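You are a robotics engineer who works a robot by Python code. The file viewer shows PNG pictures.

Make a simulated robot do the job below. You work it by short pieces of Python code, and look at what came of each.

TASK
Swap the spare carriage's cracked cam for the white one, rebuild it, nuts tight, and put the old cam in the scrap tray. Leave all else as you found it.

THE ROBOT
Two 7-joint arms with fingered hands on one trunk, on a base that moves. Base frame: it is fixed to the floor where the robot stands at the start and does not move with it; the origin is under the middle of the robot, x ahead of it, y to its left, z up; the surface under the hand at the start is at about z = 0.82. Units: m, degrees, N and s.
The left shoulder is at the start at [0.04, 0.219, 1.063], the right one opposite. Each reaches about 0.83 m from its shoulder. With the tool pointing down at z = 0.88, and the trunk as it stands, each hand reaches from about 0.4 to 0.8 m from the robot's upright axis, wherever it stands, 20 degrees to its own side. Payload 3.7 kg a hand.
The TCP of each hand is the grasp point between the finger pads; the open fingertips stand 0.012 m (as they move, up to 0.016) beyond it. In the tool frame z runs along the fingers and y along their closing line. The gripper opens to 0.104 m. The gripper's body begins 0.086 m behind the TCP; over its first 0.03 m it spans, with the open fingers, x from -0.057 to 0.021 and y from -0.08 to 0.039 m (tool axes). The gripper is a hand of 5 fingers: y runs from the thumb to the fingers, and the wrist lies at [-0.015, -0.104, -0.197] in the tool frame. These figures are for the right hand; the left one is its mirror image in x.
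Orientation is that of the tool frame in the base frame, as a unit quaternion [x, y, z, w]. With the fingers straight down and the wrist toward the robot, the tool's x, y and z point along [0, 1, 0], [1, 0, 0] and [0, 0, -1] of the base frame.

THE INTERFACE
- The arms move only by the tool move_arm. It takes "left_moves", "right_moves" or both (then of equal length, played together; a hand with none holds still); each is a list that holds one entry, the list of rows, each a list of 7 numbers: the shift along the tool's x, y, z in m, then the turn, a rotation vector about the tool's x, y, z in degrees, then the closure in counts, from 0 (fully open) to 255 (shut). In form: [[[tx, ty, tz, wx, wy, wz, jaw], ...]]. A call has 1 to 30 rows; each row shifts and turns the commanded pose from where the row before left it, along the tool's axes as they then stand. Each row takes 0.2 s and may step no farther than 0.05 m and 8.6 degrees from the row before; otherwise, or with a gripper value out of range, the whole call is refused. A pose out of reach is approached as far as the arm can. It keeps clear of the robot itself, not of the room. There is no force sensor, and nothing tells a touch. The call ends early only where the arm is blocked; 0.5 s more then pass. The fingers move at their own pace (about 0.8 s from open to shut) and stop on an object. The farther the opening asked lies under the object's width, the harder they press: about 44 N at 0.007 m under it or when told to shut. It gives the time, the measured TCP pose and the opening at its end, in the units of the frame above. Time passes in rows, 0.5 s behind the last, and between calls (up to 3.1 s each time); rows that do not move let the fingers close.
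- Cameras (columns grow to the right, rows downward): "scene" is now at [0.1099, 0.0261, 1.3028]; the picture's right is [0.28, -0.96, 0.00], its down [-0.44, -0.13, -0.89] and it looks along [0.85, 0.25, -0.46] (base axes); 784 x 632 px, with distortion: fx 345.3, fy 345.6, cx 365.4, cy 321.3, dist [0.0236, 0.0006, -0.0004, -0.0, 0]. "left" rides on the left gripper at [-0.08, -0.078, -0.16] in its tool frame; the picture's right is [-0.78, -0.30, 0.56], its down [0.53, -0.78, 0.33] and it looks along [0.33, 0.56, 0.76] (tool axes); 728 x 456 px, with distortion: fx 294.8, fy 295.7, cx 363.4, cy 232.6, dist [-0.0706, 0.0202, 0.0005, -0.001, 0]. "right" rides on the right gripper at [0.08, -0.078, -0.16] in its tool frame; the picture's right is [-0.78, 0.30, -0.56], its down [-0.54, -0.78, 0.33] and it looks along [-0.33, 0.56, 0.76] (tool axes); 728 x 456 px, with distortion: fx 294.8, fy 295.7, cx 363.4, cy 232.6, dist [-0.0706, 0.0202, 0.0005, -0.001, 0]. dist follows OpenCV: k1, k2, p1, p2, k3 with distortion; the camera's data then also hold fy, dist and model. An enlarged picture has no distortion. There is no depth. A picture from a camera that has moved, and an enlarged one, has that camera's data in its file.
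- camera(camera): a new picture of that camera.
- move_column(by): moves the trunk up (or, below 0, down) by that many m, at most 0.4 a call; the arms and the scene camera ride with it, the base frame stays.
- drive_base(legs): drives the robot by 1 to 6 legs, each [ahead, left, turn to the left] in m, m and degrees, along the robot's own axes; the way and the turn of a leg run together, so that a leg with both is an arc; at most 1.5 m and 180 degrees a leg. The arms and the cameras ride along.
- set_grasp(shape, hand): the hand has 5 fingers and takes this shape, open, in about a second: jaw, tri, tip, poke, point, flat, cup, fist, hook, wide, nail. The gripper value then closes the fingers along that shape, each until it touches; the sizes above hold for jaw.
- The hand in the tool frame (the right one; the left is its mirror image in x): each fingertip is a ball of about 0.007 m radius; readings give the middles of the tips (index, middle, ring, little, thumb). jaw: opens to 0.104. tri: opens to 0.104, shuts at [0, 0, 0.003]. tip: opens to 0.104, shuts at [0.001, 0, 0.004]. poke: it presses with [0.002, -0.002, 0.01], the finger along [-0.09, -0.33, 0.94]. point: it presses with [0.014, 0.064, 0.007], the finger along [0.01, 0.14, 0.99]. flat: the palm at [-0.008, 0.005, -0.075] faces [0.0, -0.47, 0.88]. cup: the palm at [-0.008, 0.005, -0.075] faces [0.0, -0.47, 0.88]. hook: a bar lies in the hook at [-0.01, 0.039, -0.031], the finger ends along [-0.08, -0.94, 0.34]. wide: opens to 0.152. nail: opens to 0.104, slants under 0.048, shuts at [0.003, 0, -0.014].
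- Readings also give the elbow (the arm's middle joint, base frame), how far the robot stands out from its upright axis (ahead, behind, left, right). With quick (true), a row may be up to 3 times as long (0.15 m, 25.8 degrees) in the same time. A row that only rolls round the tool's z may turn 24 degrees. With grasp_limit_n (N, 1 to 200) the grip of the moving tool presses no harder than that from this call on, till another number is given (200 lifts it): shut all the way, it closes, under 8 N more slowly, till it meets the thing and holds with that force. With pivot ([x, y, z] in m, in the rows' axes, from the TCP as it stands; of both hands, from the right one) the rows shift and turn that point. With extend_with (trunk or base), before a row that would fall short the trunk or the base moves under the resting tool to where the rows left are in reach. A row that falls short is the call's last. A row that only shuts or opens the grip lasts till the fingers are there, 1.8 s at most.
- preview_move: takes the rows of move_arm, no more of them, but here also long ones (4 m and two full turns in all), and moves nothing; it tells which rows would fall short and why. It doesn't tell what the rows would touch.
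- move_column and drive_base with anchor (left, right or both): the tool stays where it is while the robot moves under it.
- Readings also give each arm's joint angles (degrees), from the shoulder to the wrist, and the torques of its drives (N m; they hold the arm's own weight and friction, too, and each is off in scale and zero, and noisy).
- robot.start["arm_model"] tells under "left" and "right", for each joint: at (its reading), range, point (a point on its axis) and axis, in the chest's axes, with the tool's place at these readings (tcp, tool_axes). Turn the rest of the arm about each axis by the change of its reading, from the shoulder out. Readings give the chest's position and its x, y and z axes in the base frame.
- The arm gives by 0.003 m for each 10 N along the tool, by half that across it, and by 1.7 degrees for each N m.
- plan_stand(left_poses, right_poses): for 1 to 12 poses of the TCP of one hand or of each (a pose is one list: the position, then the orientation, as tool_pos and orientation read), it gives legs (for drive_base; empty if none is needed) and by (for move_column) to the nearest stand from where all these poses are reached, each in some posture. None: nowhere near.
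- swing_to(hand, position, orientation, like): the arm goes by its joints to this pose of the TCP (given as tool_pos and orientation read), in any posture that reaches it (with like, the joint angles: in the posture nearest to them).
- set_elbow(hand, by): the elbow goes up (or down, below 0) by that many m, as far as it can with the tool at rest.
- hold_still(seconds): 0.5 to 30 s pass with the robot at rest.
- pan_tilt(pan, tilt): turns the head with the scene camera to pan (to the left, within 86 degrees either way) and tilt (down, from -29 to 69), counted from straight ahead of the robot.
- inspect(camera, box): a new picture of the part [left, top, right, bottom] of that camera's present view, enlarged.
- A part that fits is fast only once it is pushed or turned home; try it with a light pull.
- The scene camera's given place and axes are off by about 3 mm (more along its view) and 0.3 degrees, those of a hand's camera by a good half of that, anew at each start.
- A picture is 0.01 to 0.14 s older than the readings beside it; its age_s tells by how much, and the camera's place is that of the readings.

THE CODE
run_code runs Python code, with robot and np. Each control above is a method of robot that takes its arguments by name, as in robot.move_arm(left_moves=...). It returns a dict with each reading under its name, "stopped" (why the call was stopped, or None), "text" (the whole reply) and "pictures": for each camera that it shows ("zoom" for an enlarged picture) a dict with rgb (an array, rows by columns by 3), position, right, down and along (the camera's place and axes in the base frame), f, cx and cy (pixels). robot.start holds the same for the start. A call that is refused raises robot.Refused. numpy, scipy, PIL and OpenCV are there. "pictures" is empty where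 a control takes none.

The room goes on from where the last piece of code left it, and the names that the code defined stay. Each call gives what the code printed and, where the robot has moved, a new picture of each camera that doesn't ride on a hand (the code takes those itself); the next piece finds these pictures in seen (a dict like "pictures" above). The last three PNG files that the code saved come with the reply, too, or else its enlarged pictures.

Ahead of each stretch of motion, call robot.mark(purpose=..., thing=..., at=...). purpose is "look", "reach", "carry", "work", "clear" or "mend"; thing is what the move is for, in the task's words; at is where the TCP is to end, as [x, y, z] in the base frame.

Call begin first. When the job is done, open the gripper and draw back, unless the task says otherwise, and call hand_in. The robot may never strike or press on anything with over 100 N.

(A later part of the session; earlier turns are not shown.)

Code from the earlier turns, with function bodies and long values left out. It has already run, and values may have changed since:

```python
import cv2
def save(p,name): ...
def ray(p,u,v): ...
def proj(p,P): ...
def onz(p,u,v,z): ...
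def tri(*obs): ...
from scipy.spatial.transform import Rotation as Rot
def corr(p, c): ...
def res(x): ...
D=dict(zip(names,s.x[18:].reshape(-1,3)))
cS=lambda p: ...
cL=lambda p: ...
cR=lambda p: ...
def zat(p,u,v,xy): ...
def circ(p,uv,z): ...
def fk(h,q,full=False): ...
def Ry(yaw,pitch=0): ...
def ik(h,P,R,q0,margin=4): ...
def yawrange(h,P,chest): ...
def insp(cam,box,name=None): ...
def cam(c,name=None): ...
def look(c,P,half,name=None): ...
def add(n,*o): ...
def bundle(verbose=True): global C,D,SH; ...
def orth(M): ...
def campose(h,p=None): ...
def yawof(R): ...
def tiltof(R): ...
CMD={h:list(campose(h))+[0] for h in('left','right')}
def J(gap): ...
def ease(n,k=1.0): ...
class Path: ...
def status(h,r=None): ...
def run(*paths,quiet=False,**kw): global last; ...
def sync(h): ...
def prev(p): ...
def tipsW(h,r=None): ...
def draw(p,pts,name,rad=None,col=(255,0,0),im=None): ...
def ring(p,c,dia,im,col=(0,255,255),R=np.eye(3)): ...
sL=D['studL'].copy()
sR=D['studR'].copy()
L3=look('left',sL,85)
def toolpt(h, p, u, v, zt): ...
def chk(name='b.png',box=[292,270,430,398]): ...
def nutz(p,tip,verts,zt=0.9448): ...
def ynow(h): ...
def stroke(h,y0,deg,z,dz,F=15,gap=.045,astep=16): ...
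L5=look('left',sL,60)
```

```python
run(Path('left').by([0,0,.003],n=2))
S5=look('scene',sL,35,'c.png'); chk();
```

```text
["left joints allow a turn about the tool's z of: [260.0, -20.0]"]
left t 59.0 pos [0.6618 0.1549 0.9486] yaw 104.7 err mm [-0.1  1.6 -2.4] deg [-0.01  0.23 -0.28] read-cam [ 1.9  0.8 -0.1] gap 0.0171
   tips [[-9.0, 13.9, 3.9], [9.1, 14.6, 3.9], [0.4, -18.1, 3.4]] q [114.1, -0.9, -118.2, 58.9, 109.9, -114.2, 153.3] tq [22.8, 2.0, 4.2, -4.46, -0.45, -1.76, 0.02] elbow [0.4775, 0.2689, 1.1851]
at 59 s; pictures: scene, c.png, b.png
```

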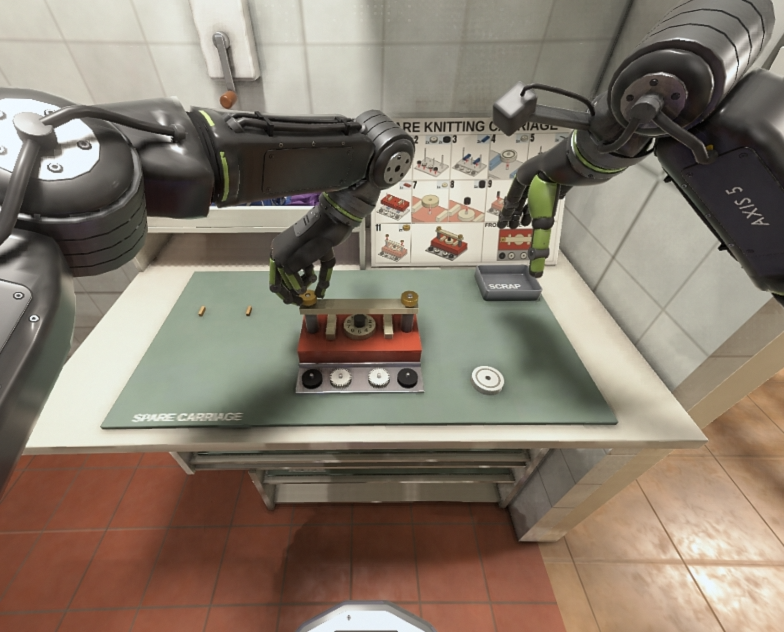

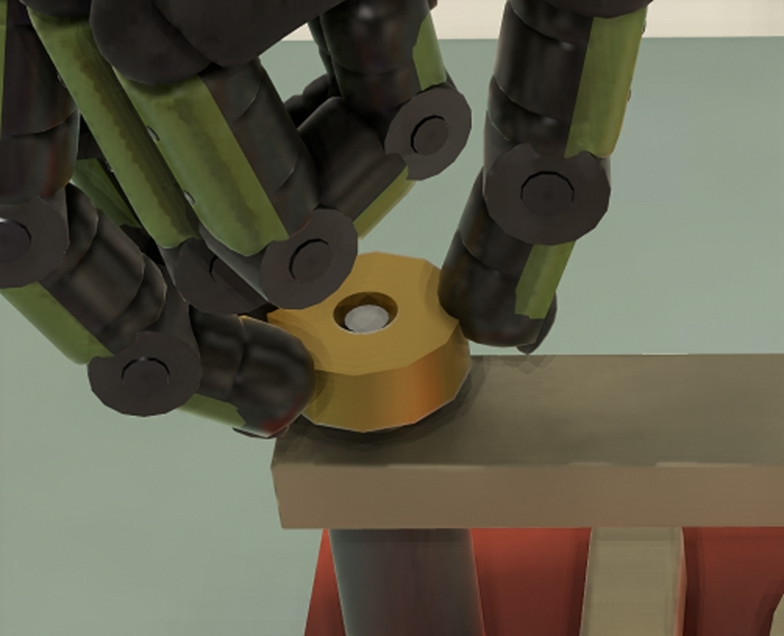

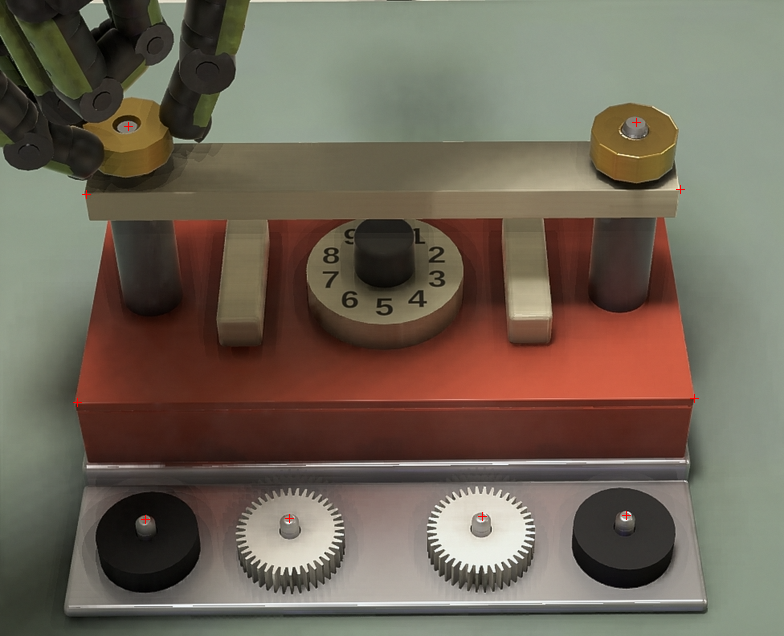

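```python
def nutbot(s,name=None):
    p=look('scene',s,35,name); q=cS(p); hsv=cv2.cvtColor(p['rgb'],cv2.COLOR_RGB2HSV)
    m=((hsv[...,0]>=10)&(hsv[...,0]<=32)&(hsv[...,1]>140)&(hsv[...,2]>45)).astype(np.uint8)
    m=cv2.morphologyEx(m,cv2.MORPH_OPEN,np.ones((5,5),np.uint8))
    n,lab,st,_=cv2.connectedComponentsWithStats(m); u0,v0=proj(q,s)
    k=1+np.argmax([((lab[int(v0)-40:int(v0)+110,int(u0)-60:int(u0)+60]==i).sum()) for i in range(1,n)])
    mm=lab==k; v=np.nonzero(mm.any(1))[0].max(); u=np.nonzero(mm[v])[0].mean()
    return zat(q,u,v,[s[0]-.0132,s[1]])[2]
print('right nut',nutbot(sR),'left',nutbot(sL))
turned={'left':1140}
zb=nutbot(sL); zg=0.9458
for i in range(3):
    stroke('left',-135,240,zg,0.0035); turned['left']+=240
    z=nutbot(sL,'c.png'); print('turned',turned['left'],'nut bottom',z,'rise',z-zb)
    if z-zb>0.0019: break
    zb=z; zg+=.00083
```

```text
right nut 0.9317993303393208 left 0.9360677046364116
["left joints allow a turn about the tool's z of: [20.0, -270.0]"]
  gripped [[-8.8, 14.3, 4.2], [8.0, 16.4, 4.0], [-0.2, -18.6, 3.7]]
["left joints allow a turn about the tool's z of: [260.0, -20.0]"]
left t 69.7 pos [0.6642 0.1532 0.948 ] yaw 104.8 err mm [ 2.3 -0.1 -1.3] deg [-0.12 -0.2  -0.16] read-cam [-1.1  2.5  1.1] gap 0.0178
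   tips [[-9.9, 13.2, 4.4], [8.6, 15.7, 4.4], [-0.2, -18.6, 3.7]] q [114.1, -0.6, -117.8, 59.1, 109.5, -114.1, 153.7] tq [18.95, 0.82, 3.39, -3.55, 0.31, -1.72, -0.14] elbow [0.4751, 0.2699, 1.1827]
turned 1380 nut bottom 0.937225027660625 rise 0.0011573230242133414
["left joints allow a turn about the tool's z of: [20.0, -270.0]"]
  gripped [[-9.1, 15.2, 2.8], [6.9, 17.0, 3.8], [-0.2, -17.9, 3.3]]
["left joints allow a turn about the tool's z of: [260.0, -20.0]"]
left t 80.1 pos [0.6612 0.1535 0.9515] yaw 105.0 err mm [-0.7  0.2  1.3] deg [-0.05  0.3   0.02] read-cam [ 2.1  0.9 -1.2] gap 0.0183
   tips [[-9.9, 14.3, 3.9], [8.6, 16.0, 4.4], [0.4, -16.7, 3.5]] q [113.3, -0.7, -116.5, 58.3, 108.4, -115.4, 153.5] tq [17.53, 1.17, 2.81, -3.41, -0.02, -1.22, -0.14] elbow [0.478, 0.267, 1.1788]
turned 1620 nut bottom 0.9400610296522338 rise 0.0028360019916088275
at 80 s; pictures: scene, c.png
```

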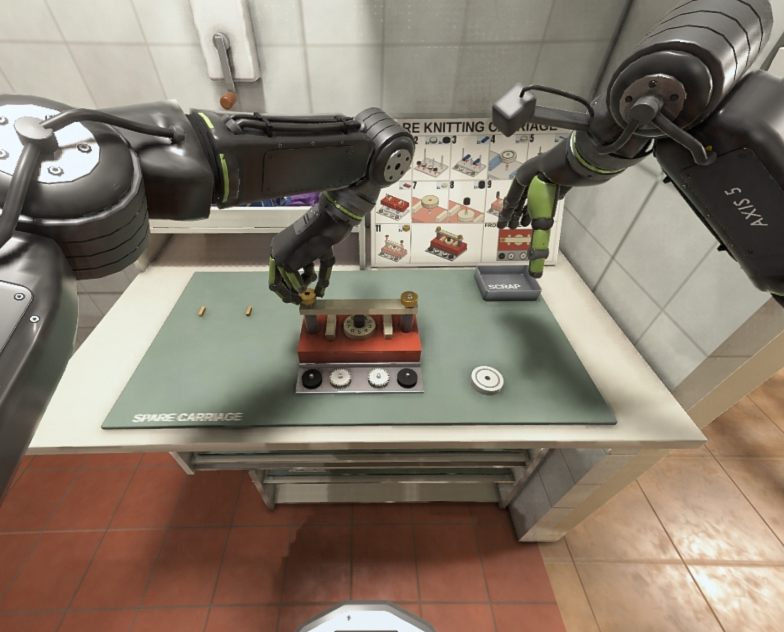

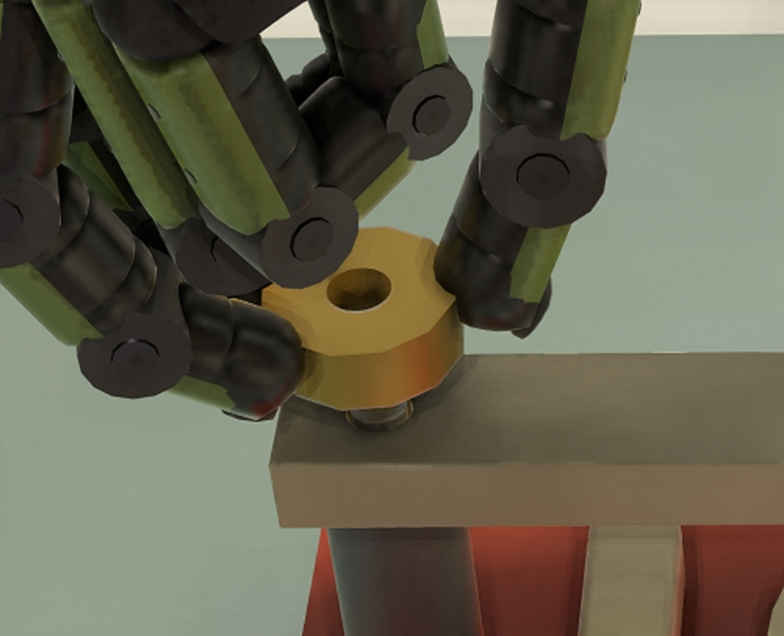

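```python
MAT=0.831
nutLspot=np.array([0.55,0.24])
robot.mark(purpose='carry',thing='left nut',at=[0.55,0.24,MAT+.012])
p=Path('left').by([0,0,.014],step=.008,k=0).arc([*nutLspot,MAT+.03],Ry(0),up0=.035,up1=.09,k=.3,rs=(0,.95)).line([*nutLspot,MAT+.0135],step=.008)
run(p)
S6=look('scene',[*nutLspot,MAT],35,'c.png'); L6=look('left',[*nutLspot,MAT+.01],60,'a.png')
print(nutbot([*nutLspot,MAT+.01]))
```

```text
["left joints allow a turn about the tool's z of: [50.0, -110.0]"]
left t 84.7 pos [0.5506 0.2416 0.8433] yaw -0.1 err mm [ 0.6  1.6 -1.2] deg [-0.26  0.15 -0.09] read-cam [-0.1  0.5  1.4] gap 0.0194
   tips [[-7.7, 15.1, 4.0], [8.6, 16.0, 4.4], [0.6, -17.7, 1.7]] q [115.7, 51.0, -124.0, 136.0, 51.9, -67.4, 95.2] tq [12.44, -2.15, 4.38, -1.18, -0.56, 0.01, -0.1] elbow [0.3775, 0.5275, 1.1429]
0.835787264793097
at 85 s; pictures: scene, c.png, a.png
```

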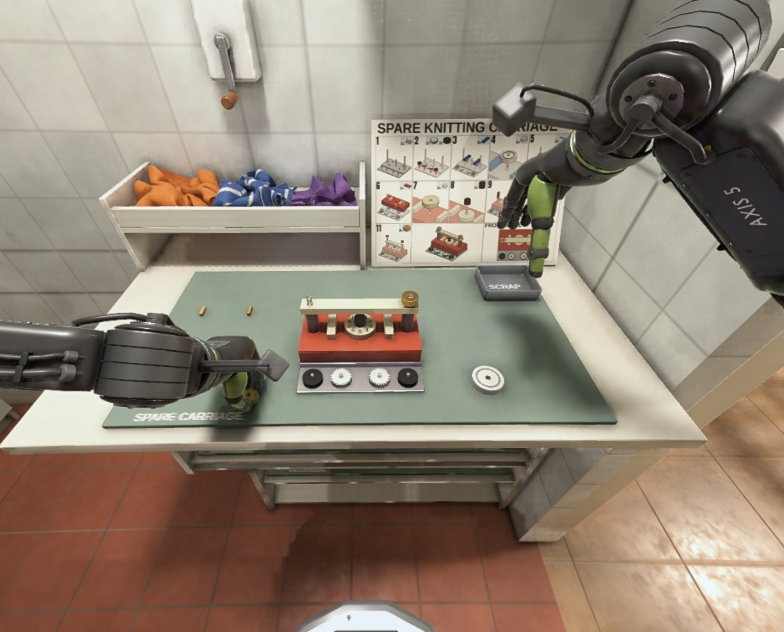

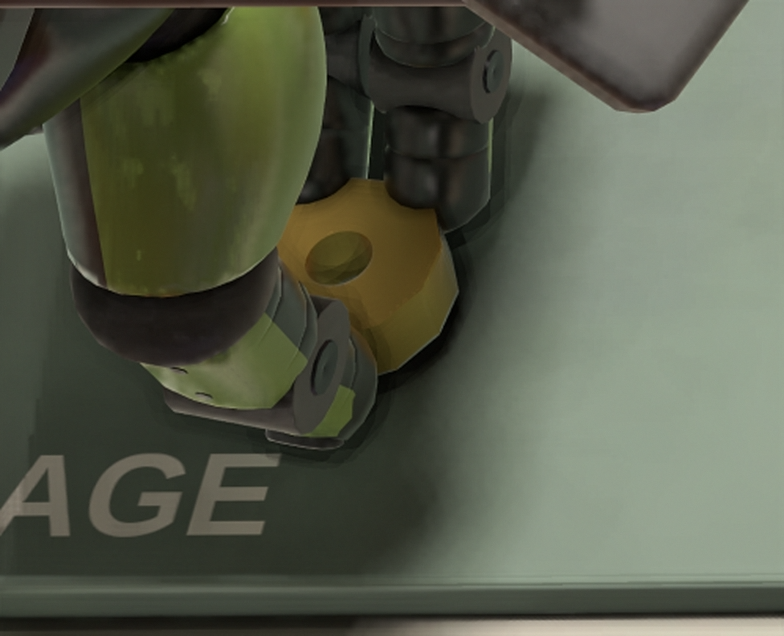

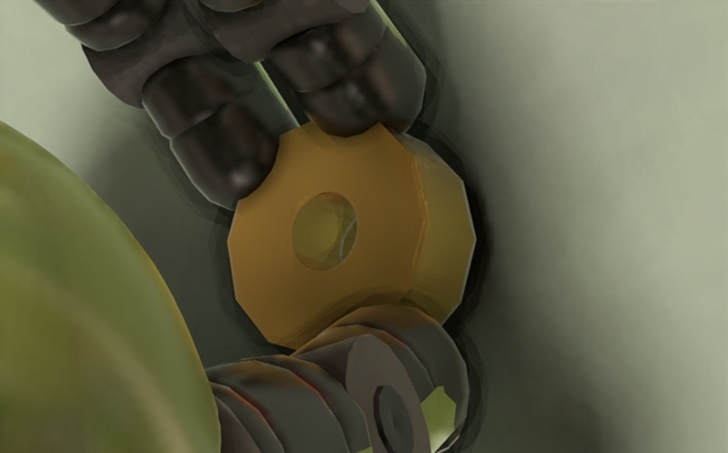

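```python
run(Path('left').by([0,0,-.002],n=1).grip(J(.04)),quiet=True)
robot.mark(purpose='reach',thing='right nut',at=[float(sR[0]),float(sR[1]),0.942])
last=robot.set_grasp(shape='tri',hand='right')
# right start pose: mean of the readings at rest
CMD['right'][0]=np.array([0.6537,-0.1359,1.0378]); CMD['right'][1]=campose('right')[1]
pl=Path('left').arc([0.60,0.30,0.985],Ry(0),J(.046),up0=.06,n=14)
pr=Path('right').arc([sR[0],sR[1],0.960],Ry(-125),J(.046),up1=.04,k=.3,rs=(0,.95))
run(pl,pr)
R2a=look('right',sR,60,'a.png'); R2b=cam('right','b.png'); S7=look('scene',sR,45,'c.png')
print(proj(cR(R2a),sR),proj(cS(S7),sR))
```

```text
["left joints allow a turn about the tool's z of: [50.0, -110.0]"]
["left joints allow a turn about the tool's z of: [200.0, -140.0]", "right joints allow a turn about the tool's z of: [0.0, -170.0]"]
left t 92.1 pos [0.6001 0.3011 0.9828] yaw -0.1 err mm [ 0.1  1.1 -2.2] deg [-0.36 -0.05 -0.12] read-cam [-0.4  0.2  1.5] gap 0.0459
   tips [[-9.1, 30.2, 4.4], [8.9, 29.7, 4.4], [-0.2, -30.5, 2.7]] q [133.3, 59.0, -116.7, 121.1, 81.5, -69.9, 63.0] tq [10.75, -5.42, 4.99, -3.06, -0.61, 0.42, -0.03] elbow [0.3198, 0.5522, 1.1784]
right t 92.1 pos [ 0.6603 -0.0042  0.96  ] yaw -125.2 err mm [-2.7 -1.7 -0. ] deg [-0.21  0.32 -0.16] read-cam [ 0.6  0.3 -0.2] gap 0.0455
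   tips [[8.9, 30.8, 3.8], [-8.9, 30.6, 3.8], [0.5, -30.8, 2.6]] q [118.0, -13.6, -145.1, 41.1, -39.0, 114.4, -23.4] tq [11.86, 4.9, 2.81, -2.94, -0.19, 0.83, 0.0] elbow [0.4575, -0.0615, 1.193]
[367.7822 211.762 ] [379.0368 316.7573]
at 92 s; pictures: scene, a.png, b.png, c.png
```

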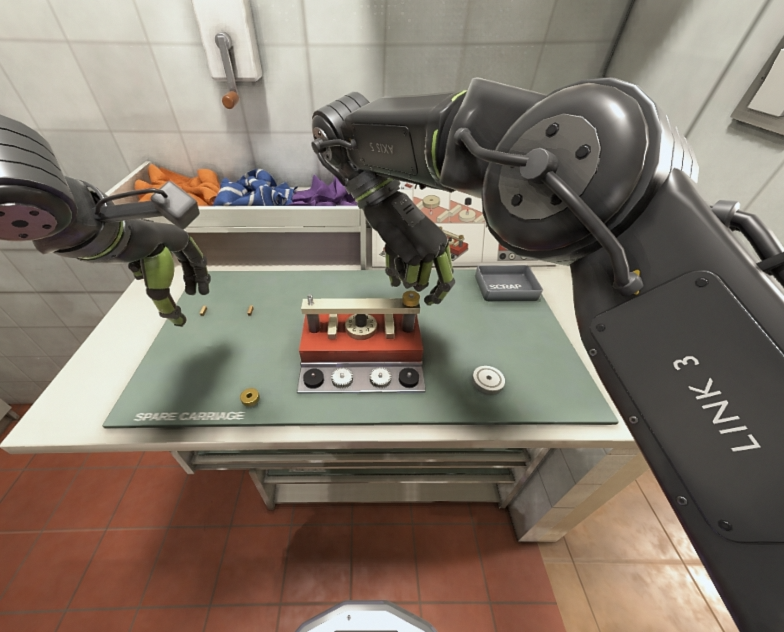

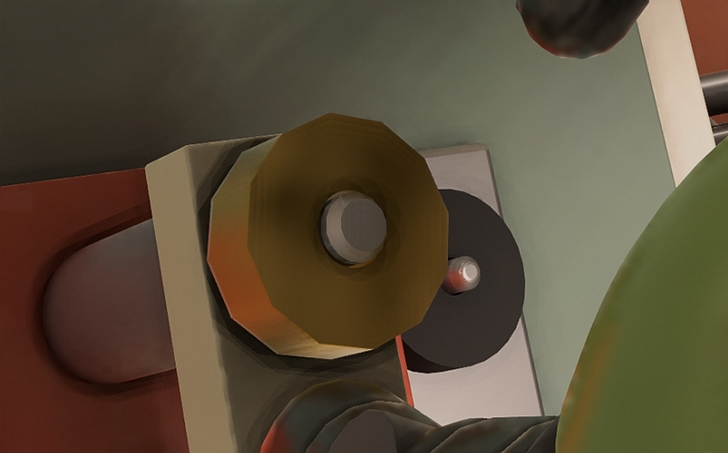

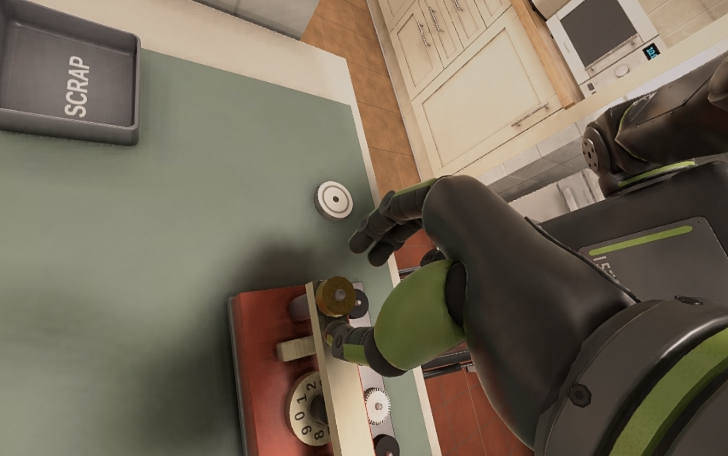

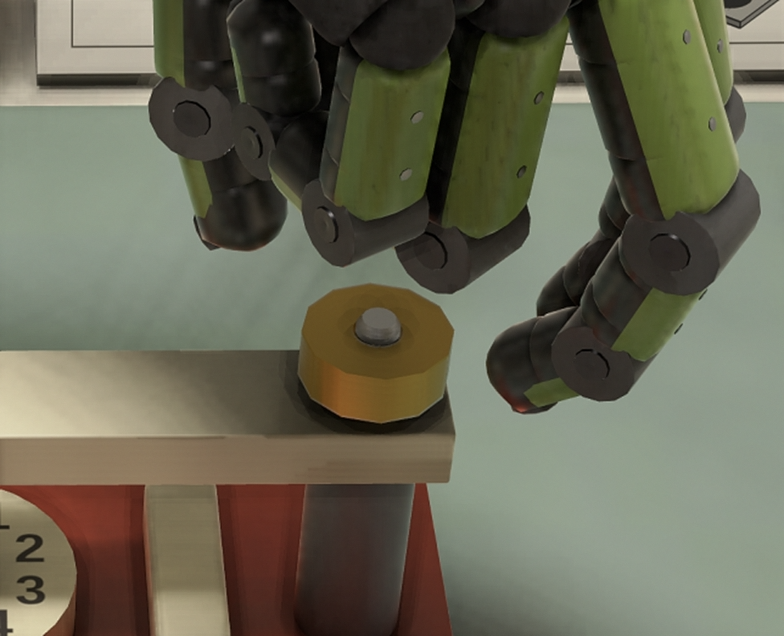

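```python
R2c=insp('right',[305,175,365,225],'a.png')
print(proj(cR(R2c),D['cam']),proj(cR(R2a),[D['pinD'],D['hFR']]))
S8=insp('scene',[292,285,430,398]); draw(cS(S8),[D[n] for n in('studL','studR','pinA','pinB','pinC','pinD','covFL','covFR','hFL','hFR')],'b.png');
```

```text
[373.8222 210.9757] [[472.9339 262.8619]
 [358.5356 113.8552]]
at 92 s; pictures: a.png, b.png
```

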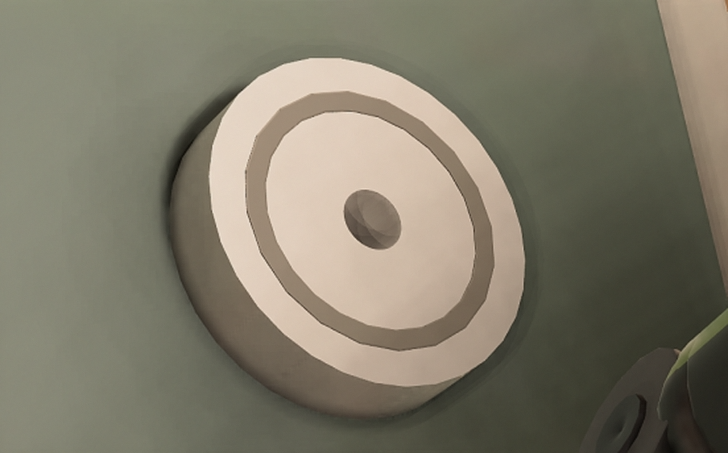

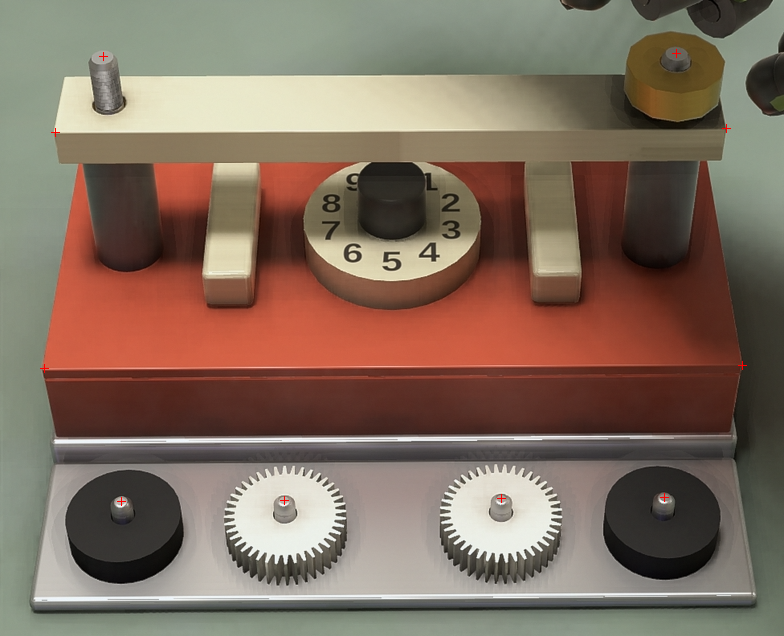

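```python
add('studR',('R2',R2a,364,223),('S3',S7,379,317.5)); add('pinD',('R2',R2a,470,271)); add('cam',('R2',R2c,372.5,219.5))
add('studL',('L3',L3,373,232))
bundle(False)
for n in ('studL','studR','cam'): print(n,D[n])
print(SH['R2'],SH['L3'])
P,R=campose('right',R2a); print(P, 'stud rel TCP',R@toolpt('right',R2a,364,223,0.960-0.9448)*1000)
```

```text
cost 70.69683394174612 122 max 2.97889700399581
[[ 2.7308 -2.7292  2.0773 -0.2973 -0.0714  0.1077]
 [-0.287  -0.8073 -1.83   -0.0285 -0.0225 -0.1142]
 [-0.2329  0.7009  2.0875 -0.1479  0.0315  0.0601]]
studL [0.6622 0.1538 0.9445]
studR [ 0.6634 -0.0021  0.9445]
cam [ 0.5834 -0.1249  0.8419]
[ 0.0001 -0.0001 -0.      0.0003 -0.0001 -0.0002] [-0.0006 -0.0003  0.0001  0.0002 -0.0004  0.0001]
[ 0.6603 -0.0042  0.96  ] stud rel TCP [  3.4003   2.2795 -15.2278]
at 92 s; pictures: none, as the robot has not moved
```

```python
sL=D['studL'].copy(); sR=D['studR'].copy()
CMD['right'][0]=CMD['right'][0]+[-.0023,-.0015,0]
run(Path('right').line([sR[0],sR[1],0.942],Ry(-122),step=.01).grip(255),grasp_limit_n=25)
R3=look('right',sR,60); draw(cR(R3),[sR],'a.png');
```

```text
["right joints allow a turn about the tool's z of: [0.0, -170.0]"]
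right t 94.6 pos [ 0.6617 -0.0029  0.9414] yaw -121.9 err mm [-1.8 -0.7 -0.6] deg [-0.28  0.43  0.1 ] read-cam [ 1.9  1.8 -1.1] gap 0.0214
   tips [[8.5, 15.9, 4.1], [-7.4, 15.0, 4.1], [0.8, -18.8, 1.7]] q [115.2, -11.7, -138.5, 43.0, -46.7, 113.4, -22.8] tq [11.95, 3.83, 3.29, -2.54, -0.36, 0.78, 0.0] elbow [0.465, -0.0734, 1.1798]
at 95 s; pictures: scene, a.png
```

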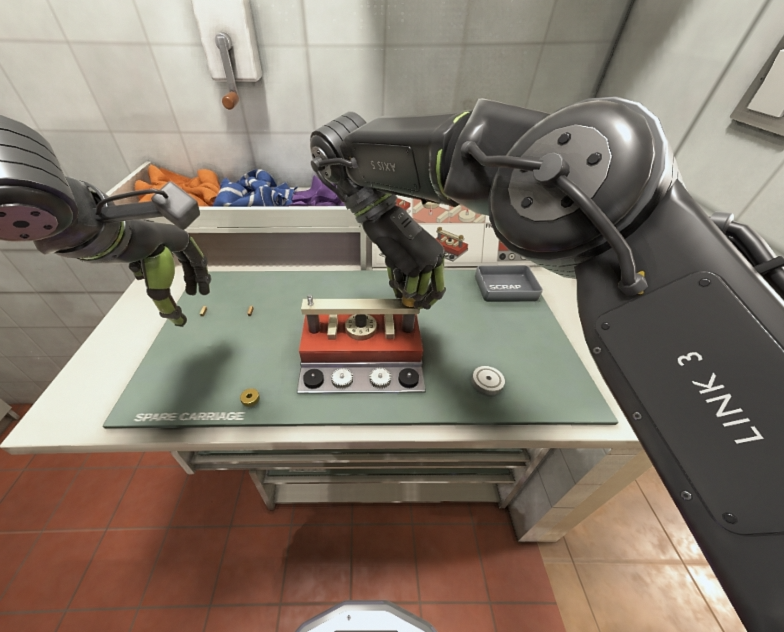

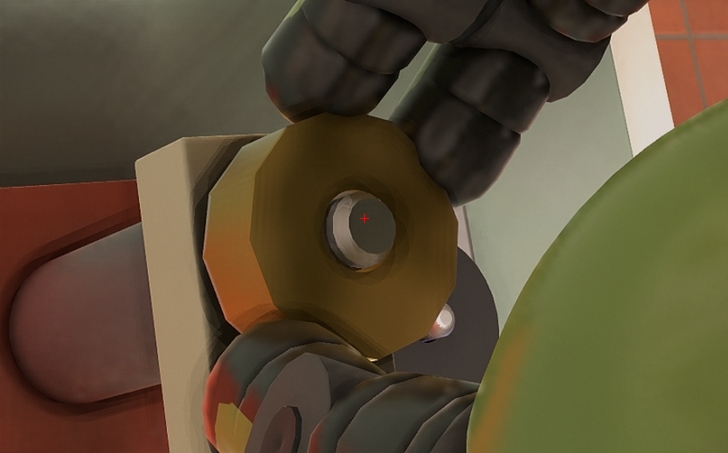

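```python
print(toolpt('right',R3,372,226,-.003)*1000)
robot.mark(purpose='work',thing='right nut',at=[float(sR[0]),float(sR[1]),0.942])
run(Path('right').turn(165,astep=13,dz=.0005))
R3=look('right',sR,60); draw(cR(R3),[sR],'a.png'); chk(); print(nutbot(sR,'c.png')); turned['right']=165
```

```text
[-0.1562 -1.8272 -3.    ]
["right joints allow a turn about the tool's z of: [170.0, 0.0]"]
right t 98.4 pos [ 0.6623 -0.0005  0.943 ] yaw 43.4 err mm [-1.1  1.7  0.5] deg [-0.15 -0.43  0.42] read-cam [ 2.4 -1.  -0.1] gap 0.0163
   tips [[8.4, 14.4, 3.2], [-10.5, 13.6, 3.9], [0.1, -18.0, 2.1]] q [113.0, 36.9, -106.7, 99.4, -85.0, 49.4, -159.4] tq [11.05, 3.18, 11.77, -1.81, -1.24, -0.66, -0.14] elbow [0.4242, -0.3252, 1.1612]
0.9322630885507835
at 98 s; pictures: scene, a.png, b.png, c.png
```

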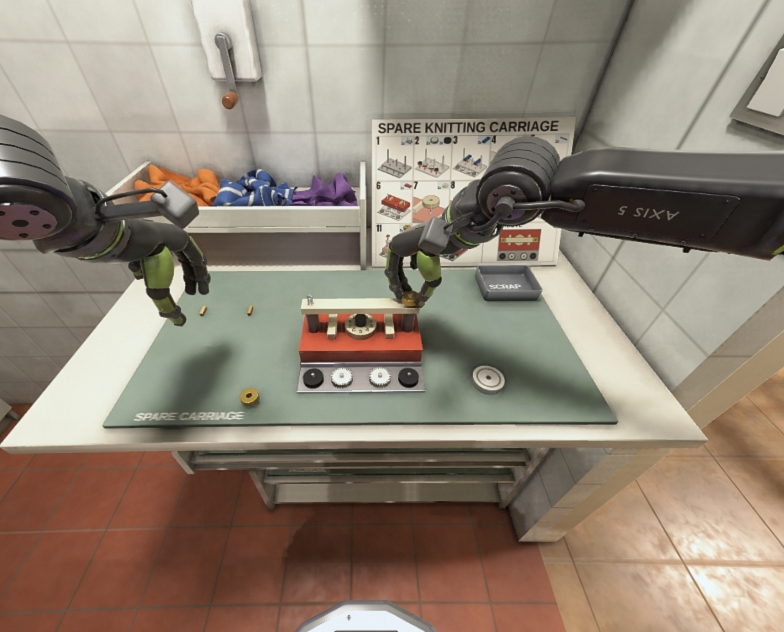

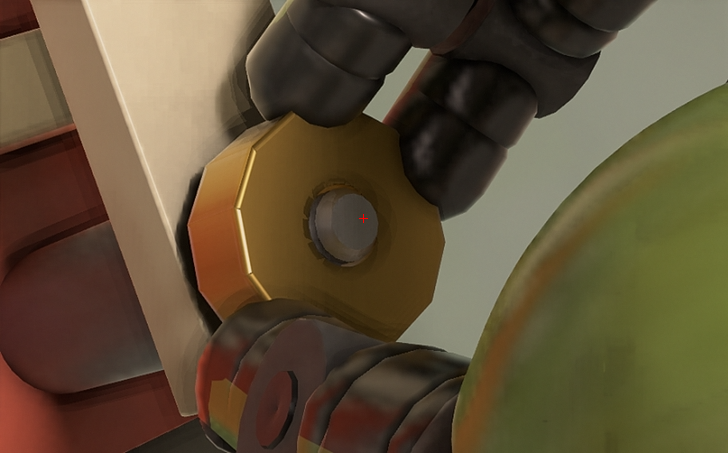

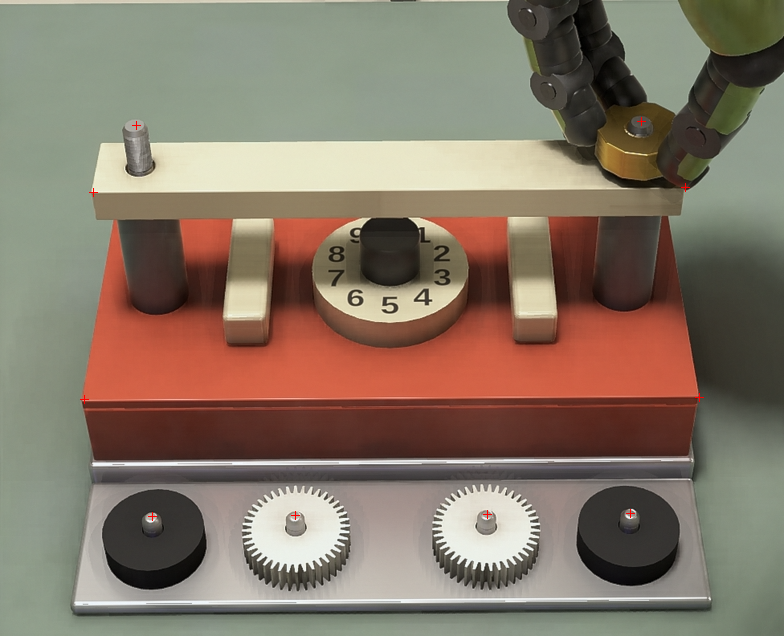

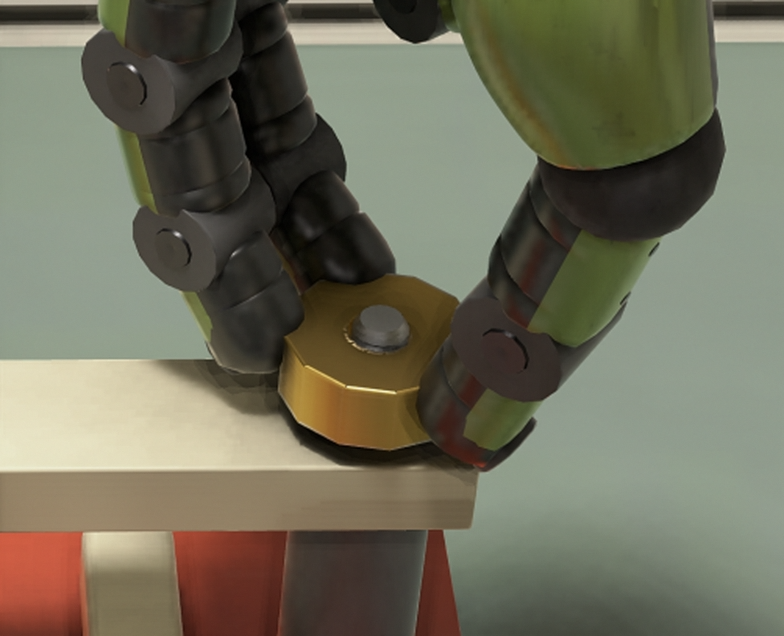

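```python
def stroke(h,y0,deg,z,dz,F=15,gap=.045,astep=16,quiet=True):
    back=y0-ynow(h)
    p=Path(h).grip(J(gap)).turn(back,dz=z-CMD[h][0][2],astep=22,k=.5).grip(255).turn(deg,dz=dz,astep=astep,k=.5)
    if len(p.p)<=31: run_(p,F)
    else:
        run_(Path(h).grip(J(gap)).turn(back,dz=z-CMD[h][0][2],astep=22,k=.5).grip(255),F)
        run_(Path(h).turn(deg,dz=dz,astep=astep,k=.5),F)
    if not quiet: status(h)
import io,contextlib
def run_(p,F):
    b=io.StringIO()
    try:
        with contextlib.redirect_stdout(b): run(p,quiet=True,grasp_limit_n=F)
    except Exception: print(b.getvalue()); raise
zb=nutbot(sR)
for i in range(10):
    zg=0.9420+turned['right']/360*.00125
    stroke('right',-120,165,zg,0.0012 if turned['right']<1100 else 0.0035); turned['right']+=165
    z=nutbot(sR,'c.png'); print('turned',turned['right'],'nut bottom %.4f rise %.4f'%(z,z-zb),last['right_tool_pos'],last['right_finger_gap'],last['t'])
    if z-zb>0.0019 or z-zb<-0.001: break
    zb=z
status('right'); R3=look('right',sR,60); draw(cR(R3),[sR],'a.png');
```

```text
turned 330 nut bottom 0.9326 rise 0.0004 [0.665, -0.0005, 0.9442] 0.017 106.0
turned 495 nut bottom 0.9332 rise 0.0006 [0.6638, -0.002, 0.9438] 0.0183 113.8
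turned 660 nut bottom 0.9345 rise 0.0013 [0.6631, -0.0002, 0.9449] 0.0181 121.5
turned 825 nut bottom 0.9343 rise -0.0002 [0.6622, -0.0015, 0.9461] 0.0181 129.6
turned 990 nut bottom 0.9353 rise 0.0010 [0.664, -0.0002, 0.9467] 0.0181 137.6
turned 1155 nut bottom 0.9352 rise -0.0001 [0.6641, -0.002, 0.9462] 0.018 145.7
turned 1320 nut bottom 0.9363 rise 0.0010 [0.6621, -0.0009, 0.9471] 0.02 153.4
turned 1485 nut bottom 0.9410 rise 0.0048 [0.6637, -0.0019, 0.953] 0.0174 161.5
right t 161.5 pos [ 0.664  -0.0019  0.9506] yaw 44.8 err mm [0.6 0.2 0.5] deg [-0.03 -0.01 -0.24] read-cam [-0.3 -0.   2.4] gap 0.0174
   tips [[10.0, 14.9, 4.1], [-9.7, 15.6, 4.0], [0.0, -17.9, 2.7]] q [111.5, 37.2, -103.5, 98.0, -83.6, 51.7, -162.6] tq [10.8, 1.05, 10.89, -0.78, -0.46, -0.66, -0.01] elbow [0.4321, -0.3269, 1.1568]
at 162 s; pictures: scene, c.png, a.png
```

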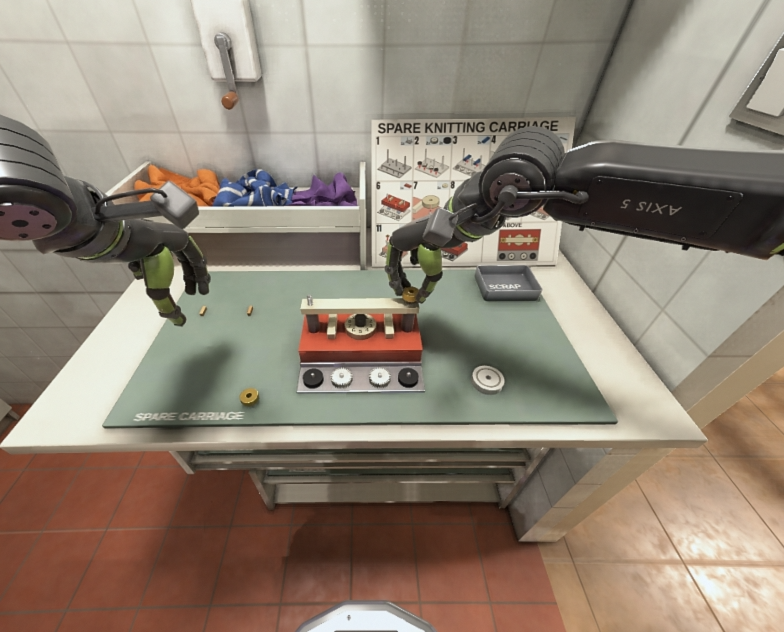

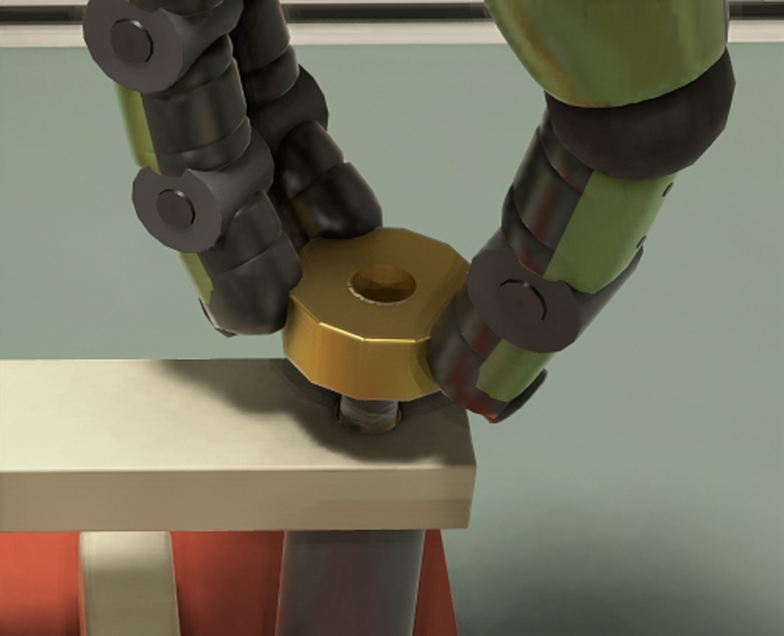

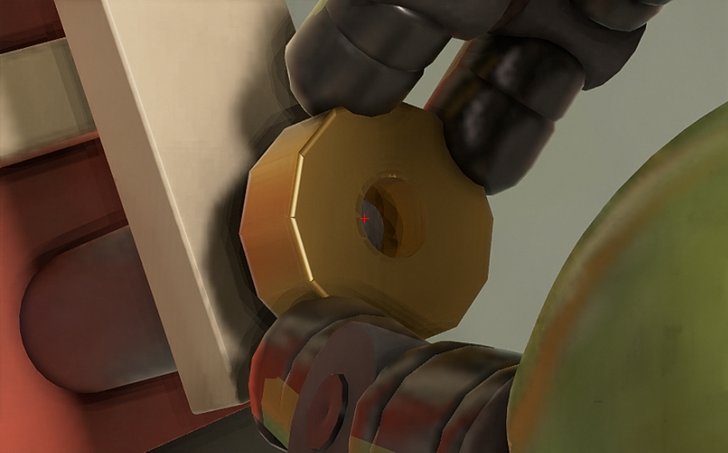

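```python
nutRspot=np.array([0.57,-0.235]); cen=(sL+sR)/2; YAW=0.35
robot.mark(purpose='carry',thing='right nut',at=[0.57,-0.235,MAT+.012])
pr=Path('right').by([0,0,.014],step=.008,k=0).arc([*nutRspot,MAT+.03],Ry(0),up0=.035,up1=.09,k=.3,rs=(0,.95)).line([*nutRspot,MAT+.0118],step=.007)
pl=Path('left').wait(5).arc([cen[0],cen[1],0.950],Ry(YAW),J(.046),up1=.05,n=len(pr.p)-6)
run(pl,pr)
R6=look('right',[*nutRspot,MAT+.01],60,'a.png'); L7=look('left',[cen[0],cen[1],.928],170,'b.png')
```

```text
["left joints allow a turn about the tool's z of: [150.0, -100.0]", "right joints allow a turn about the tool's z of: [320.0, -30.0]"]
left t 165.7 pos [0.663  0.0775 0.9515] yaw -0.2 err mm [0.2 1.7 1.5] deg [-0.29  0.07 -0.5 ] read-cam [-1.7  0.2 -0.8] gap 0.0461
   tips [[-9.1, 30.2, 4.4], [8.9, 29.7, 4.4], [-0.2, -30.5, 2.7]] q [120.8, 16.4, -112.2, 97.6, 80.3, -67.0, 84.5] tq [16.3, 0.67, 4.61, -3.62, -0.6, 0.15, -0.1] elbow [0.4496, 0.3612, 1.2119]
right t 165.7 pos [ 0.5713 -0.2345  0.8453] yaw -0.2 err mm [1.3 0.5 2.5] deg [ 0.03  0.09 -0.2 ] read-cam [-0.4 -0.6 -0.5] gap 0.0181
   tips [[9.7, 13.8, 4.5], [-8.9, 16.1, 2.8], [-1.3, -17.9, 3.2]] q [113.6, 77.7, -120.3, 128.5, -122.7, 59.7, -119.2] tq [4.88, -1.67, 8.09, 0.66, -0.36, -0.33, -0.02] elbow [0.2655, -0.4566, 1.0894]
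at 166 s; pictures: scene, a.png, b.png
```

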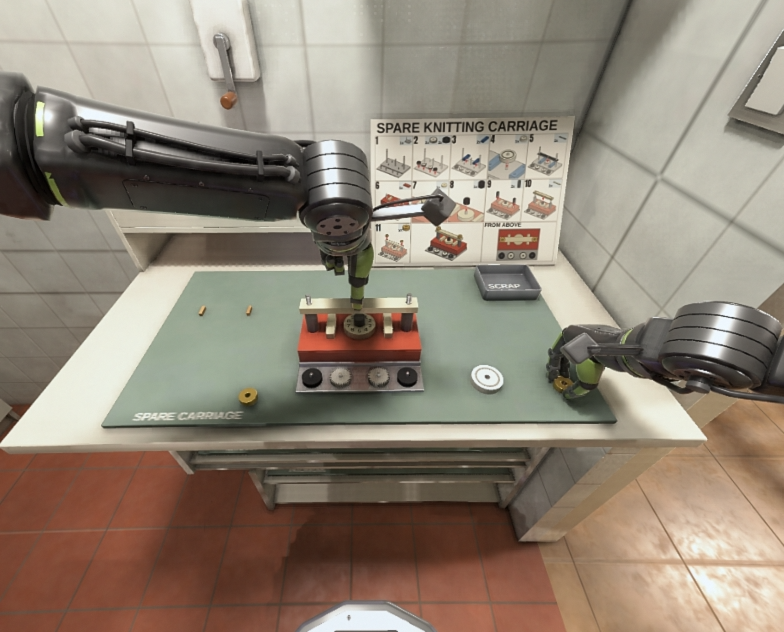

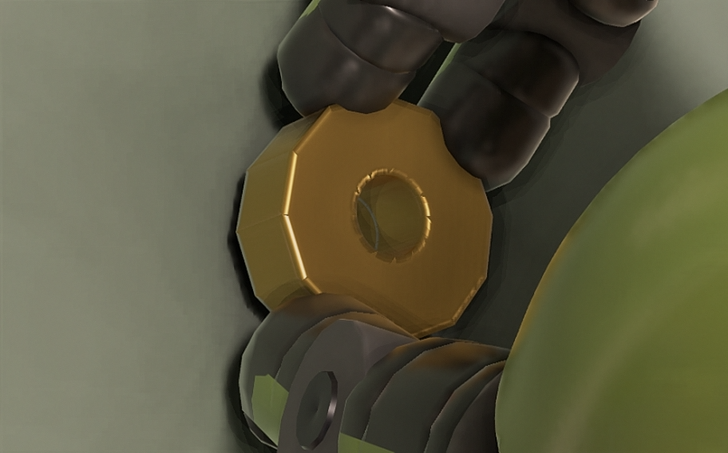

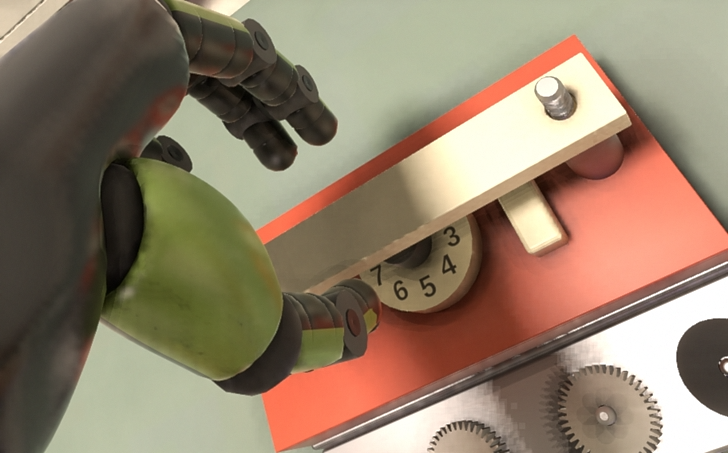

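```python
CMD['left'][0]=CMD['left'][0]+[.0004,.0011,0]
CMD['left'][1]=Rot.from_rotvec(np.radians([-.1,0,-.18])).as_matrix()@CMD['left'][1]
robot.mark(purpose='reach',thing='handle',at=[float(cen[0]),float(cen[1]),0.9275])
pr=Path('right').grip(J(.04),2).arc([0.60,-0.22,0.96],Ry(10),J(.042),up0=.06,n=7)
pl=Path('left').line([cen[0]-.0002,cen[1],0.9275],Ry(YAW),step=.008).wait(1).grip(255,4)
run(pl,pr,grasp_limit_n=15)
L8=look('left',[cen[0],cen[1],.928],170,'a.png'); S8=insp('scene',[292,270,430,380],'b.png')
```

```text
["left joints allow a turn about the tool's z of: [150.0, -110.0]", "right joints allow a turn about the tool's z of: [330.0, -20.0]"]
left t 168.6 pos [0.6626 0.0749 0.9273] yaw 0.3 err mm [-0.1 -0.9 -0.2] deg [-0.25  0.09 -0.06] read-cam [-0.2  1.3  0.3] gap 0.0189
   tips [[-9.1, 17.0, 4.2], [7.5, 16.6, 4.1], [-0.7, -17.1, 3.2]] q [118.8, 15.9, -113.3, 98.8, 77.3, -66.3, 87.8] tq [16.47, 0.78, 4.88, -3.41, -0.62, 0.05, -0.03] elbow [0.4582, 0.3589, 1.2068]
right t 168.6 pos [ 0.6002 -0.2198  0.9601] yaw 9.9 err mm [0.2 0.2 0.1] deg [-0.27 -0.09 -0.15] read-cam [-1.1  1.  -0.3] gap 0.0401
   tips [[8.6, 28.0, 4.2], [-8.5, 26.1, 4.0], [0.5, -28.2, 2.9]] q [126.2, 71.6, -112.3, 118.8, -97.5, 66.0, -140.4] tq [6.26, -2.77, 9.91, -0.35, -0.49, -0.51, 0.03] elbow [0.2797, -0.4436, 1.125]
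at 169 s; pictures: scene, a.png, b.png
```

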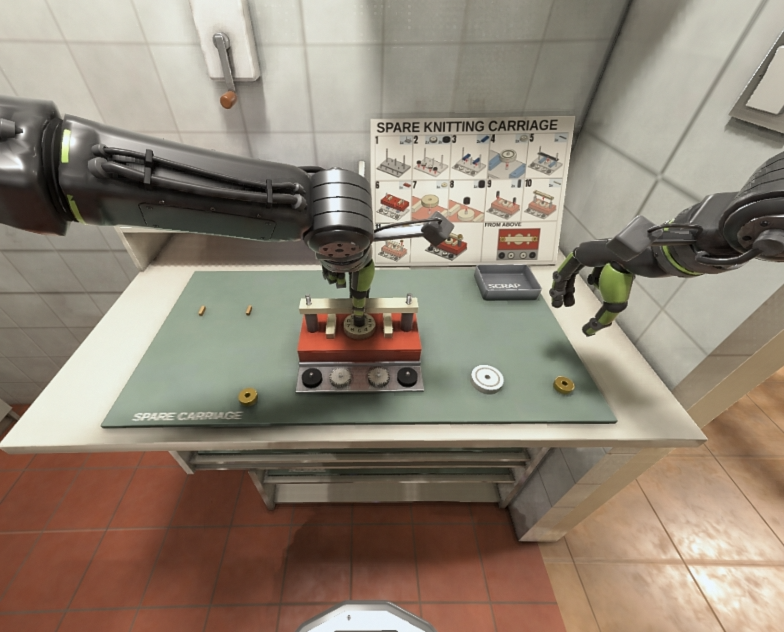

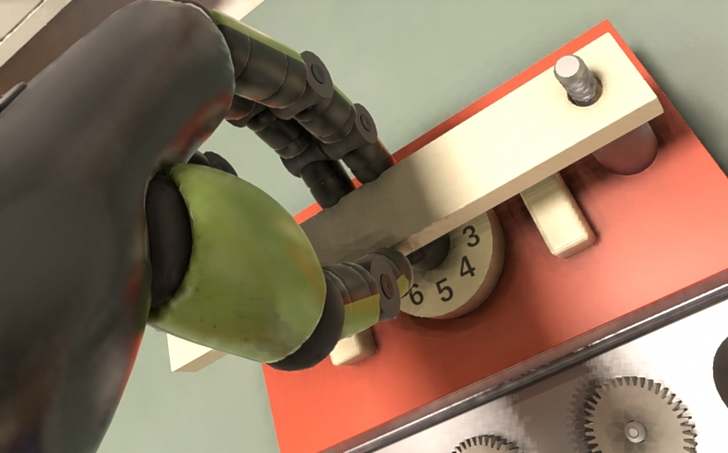

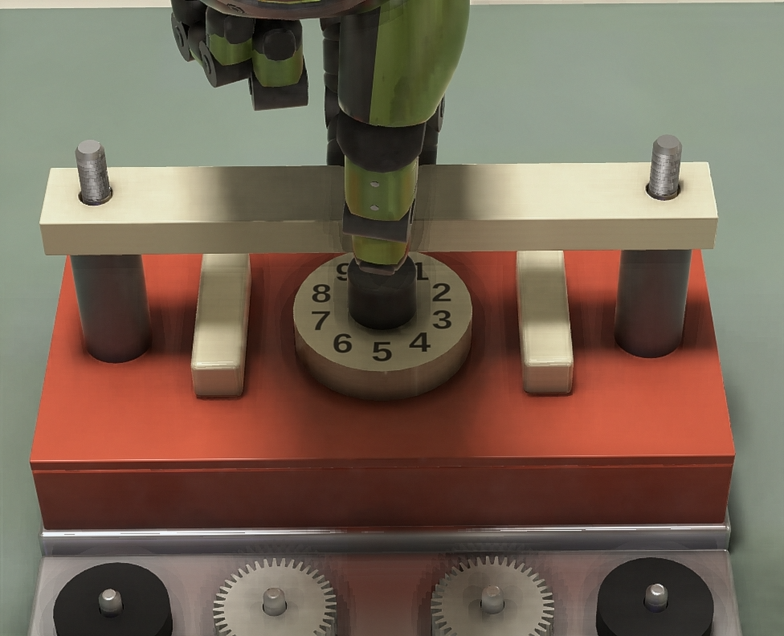

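```python
G={'handle':[CMD['left'][0].copy(),CMD['left'][1].copy()]}
hspot=np.array([0.785,0.085])
robot.mark(purpose='carry',thing='handle',at=[0.785,0.085,MAT+.012])
run(Path('left').by([0,0,.036],step=.007))
Lh=look('left',[cen[0],cen[1],.9637],170,'a.png'); Sh=insp('scene',[292,250,430,360],'b.png')
```

```text
["left joints allow a turn about the tool's z of: [140.0, -100.0]"]
left t 170.4 pos [0.6614 0.0761 0.9652] yaw 0.5 err mm [-1.2  0.3  1.7] deg [-0.19  0.16  0.12] read-cam [1.5 2.4 0.3] gap 0.0186
   tips [[-9.1, 17.0, 4.2], [9.3, 17.4, 3.8], [-0.7, -17.1, 3.2]] q [121.9, 16.5, -111.1, 97.1, 81.9, -68.4, 83.6] tq [16.27, 1.2, 4.87, -4.27, -0.62, 0.06, -0.09] elbow [0.4499, 0.3616, 1.2203]
at 170 s; pictures: scene, a.png, b.png
```

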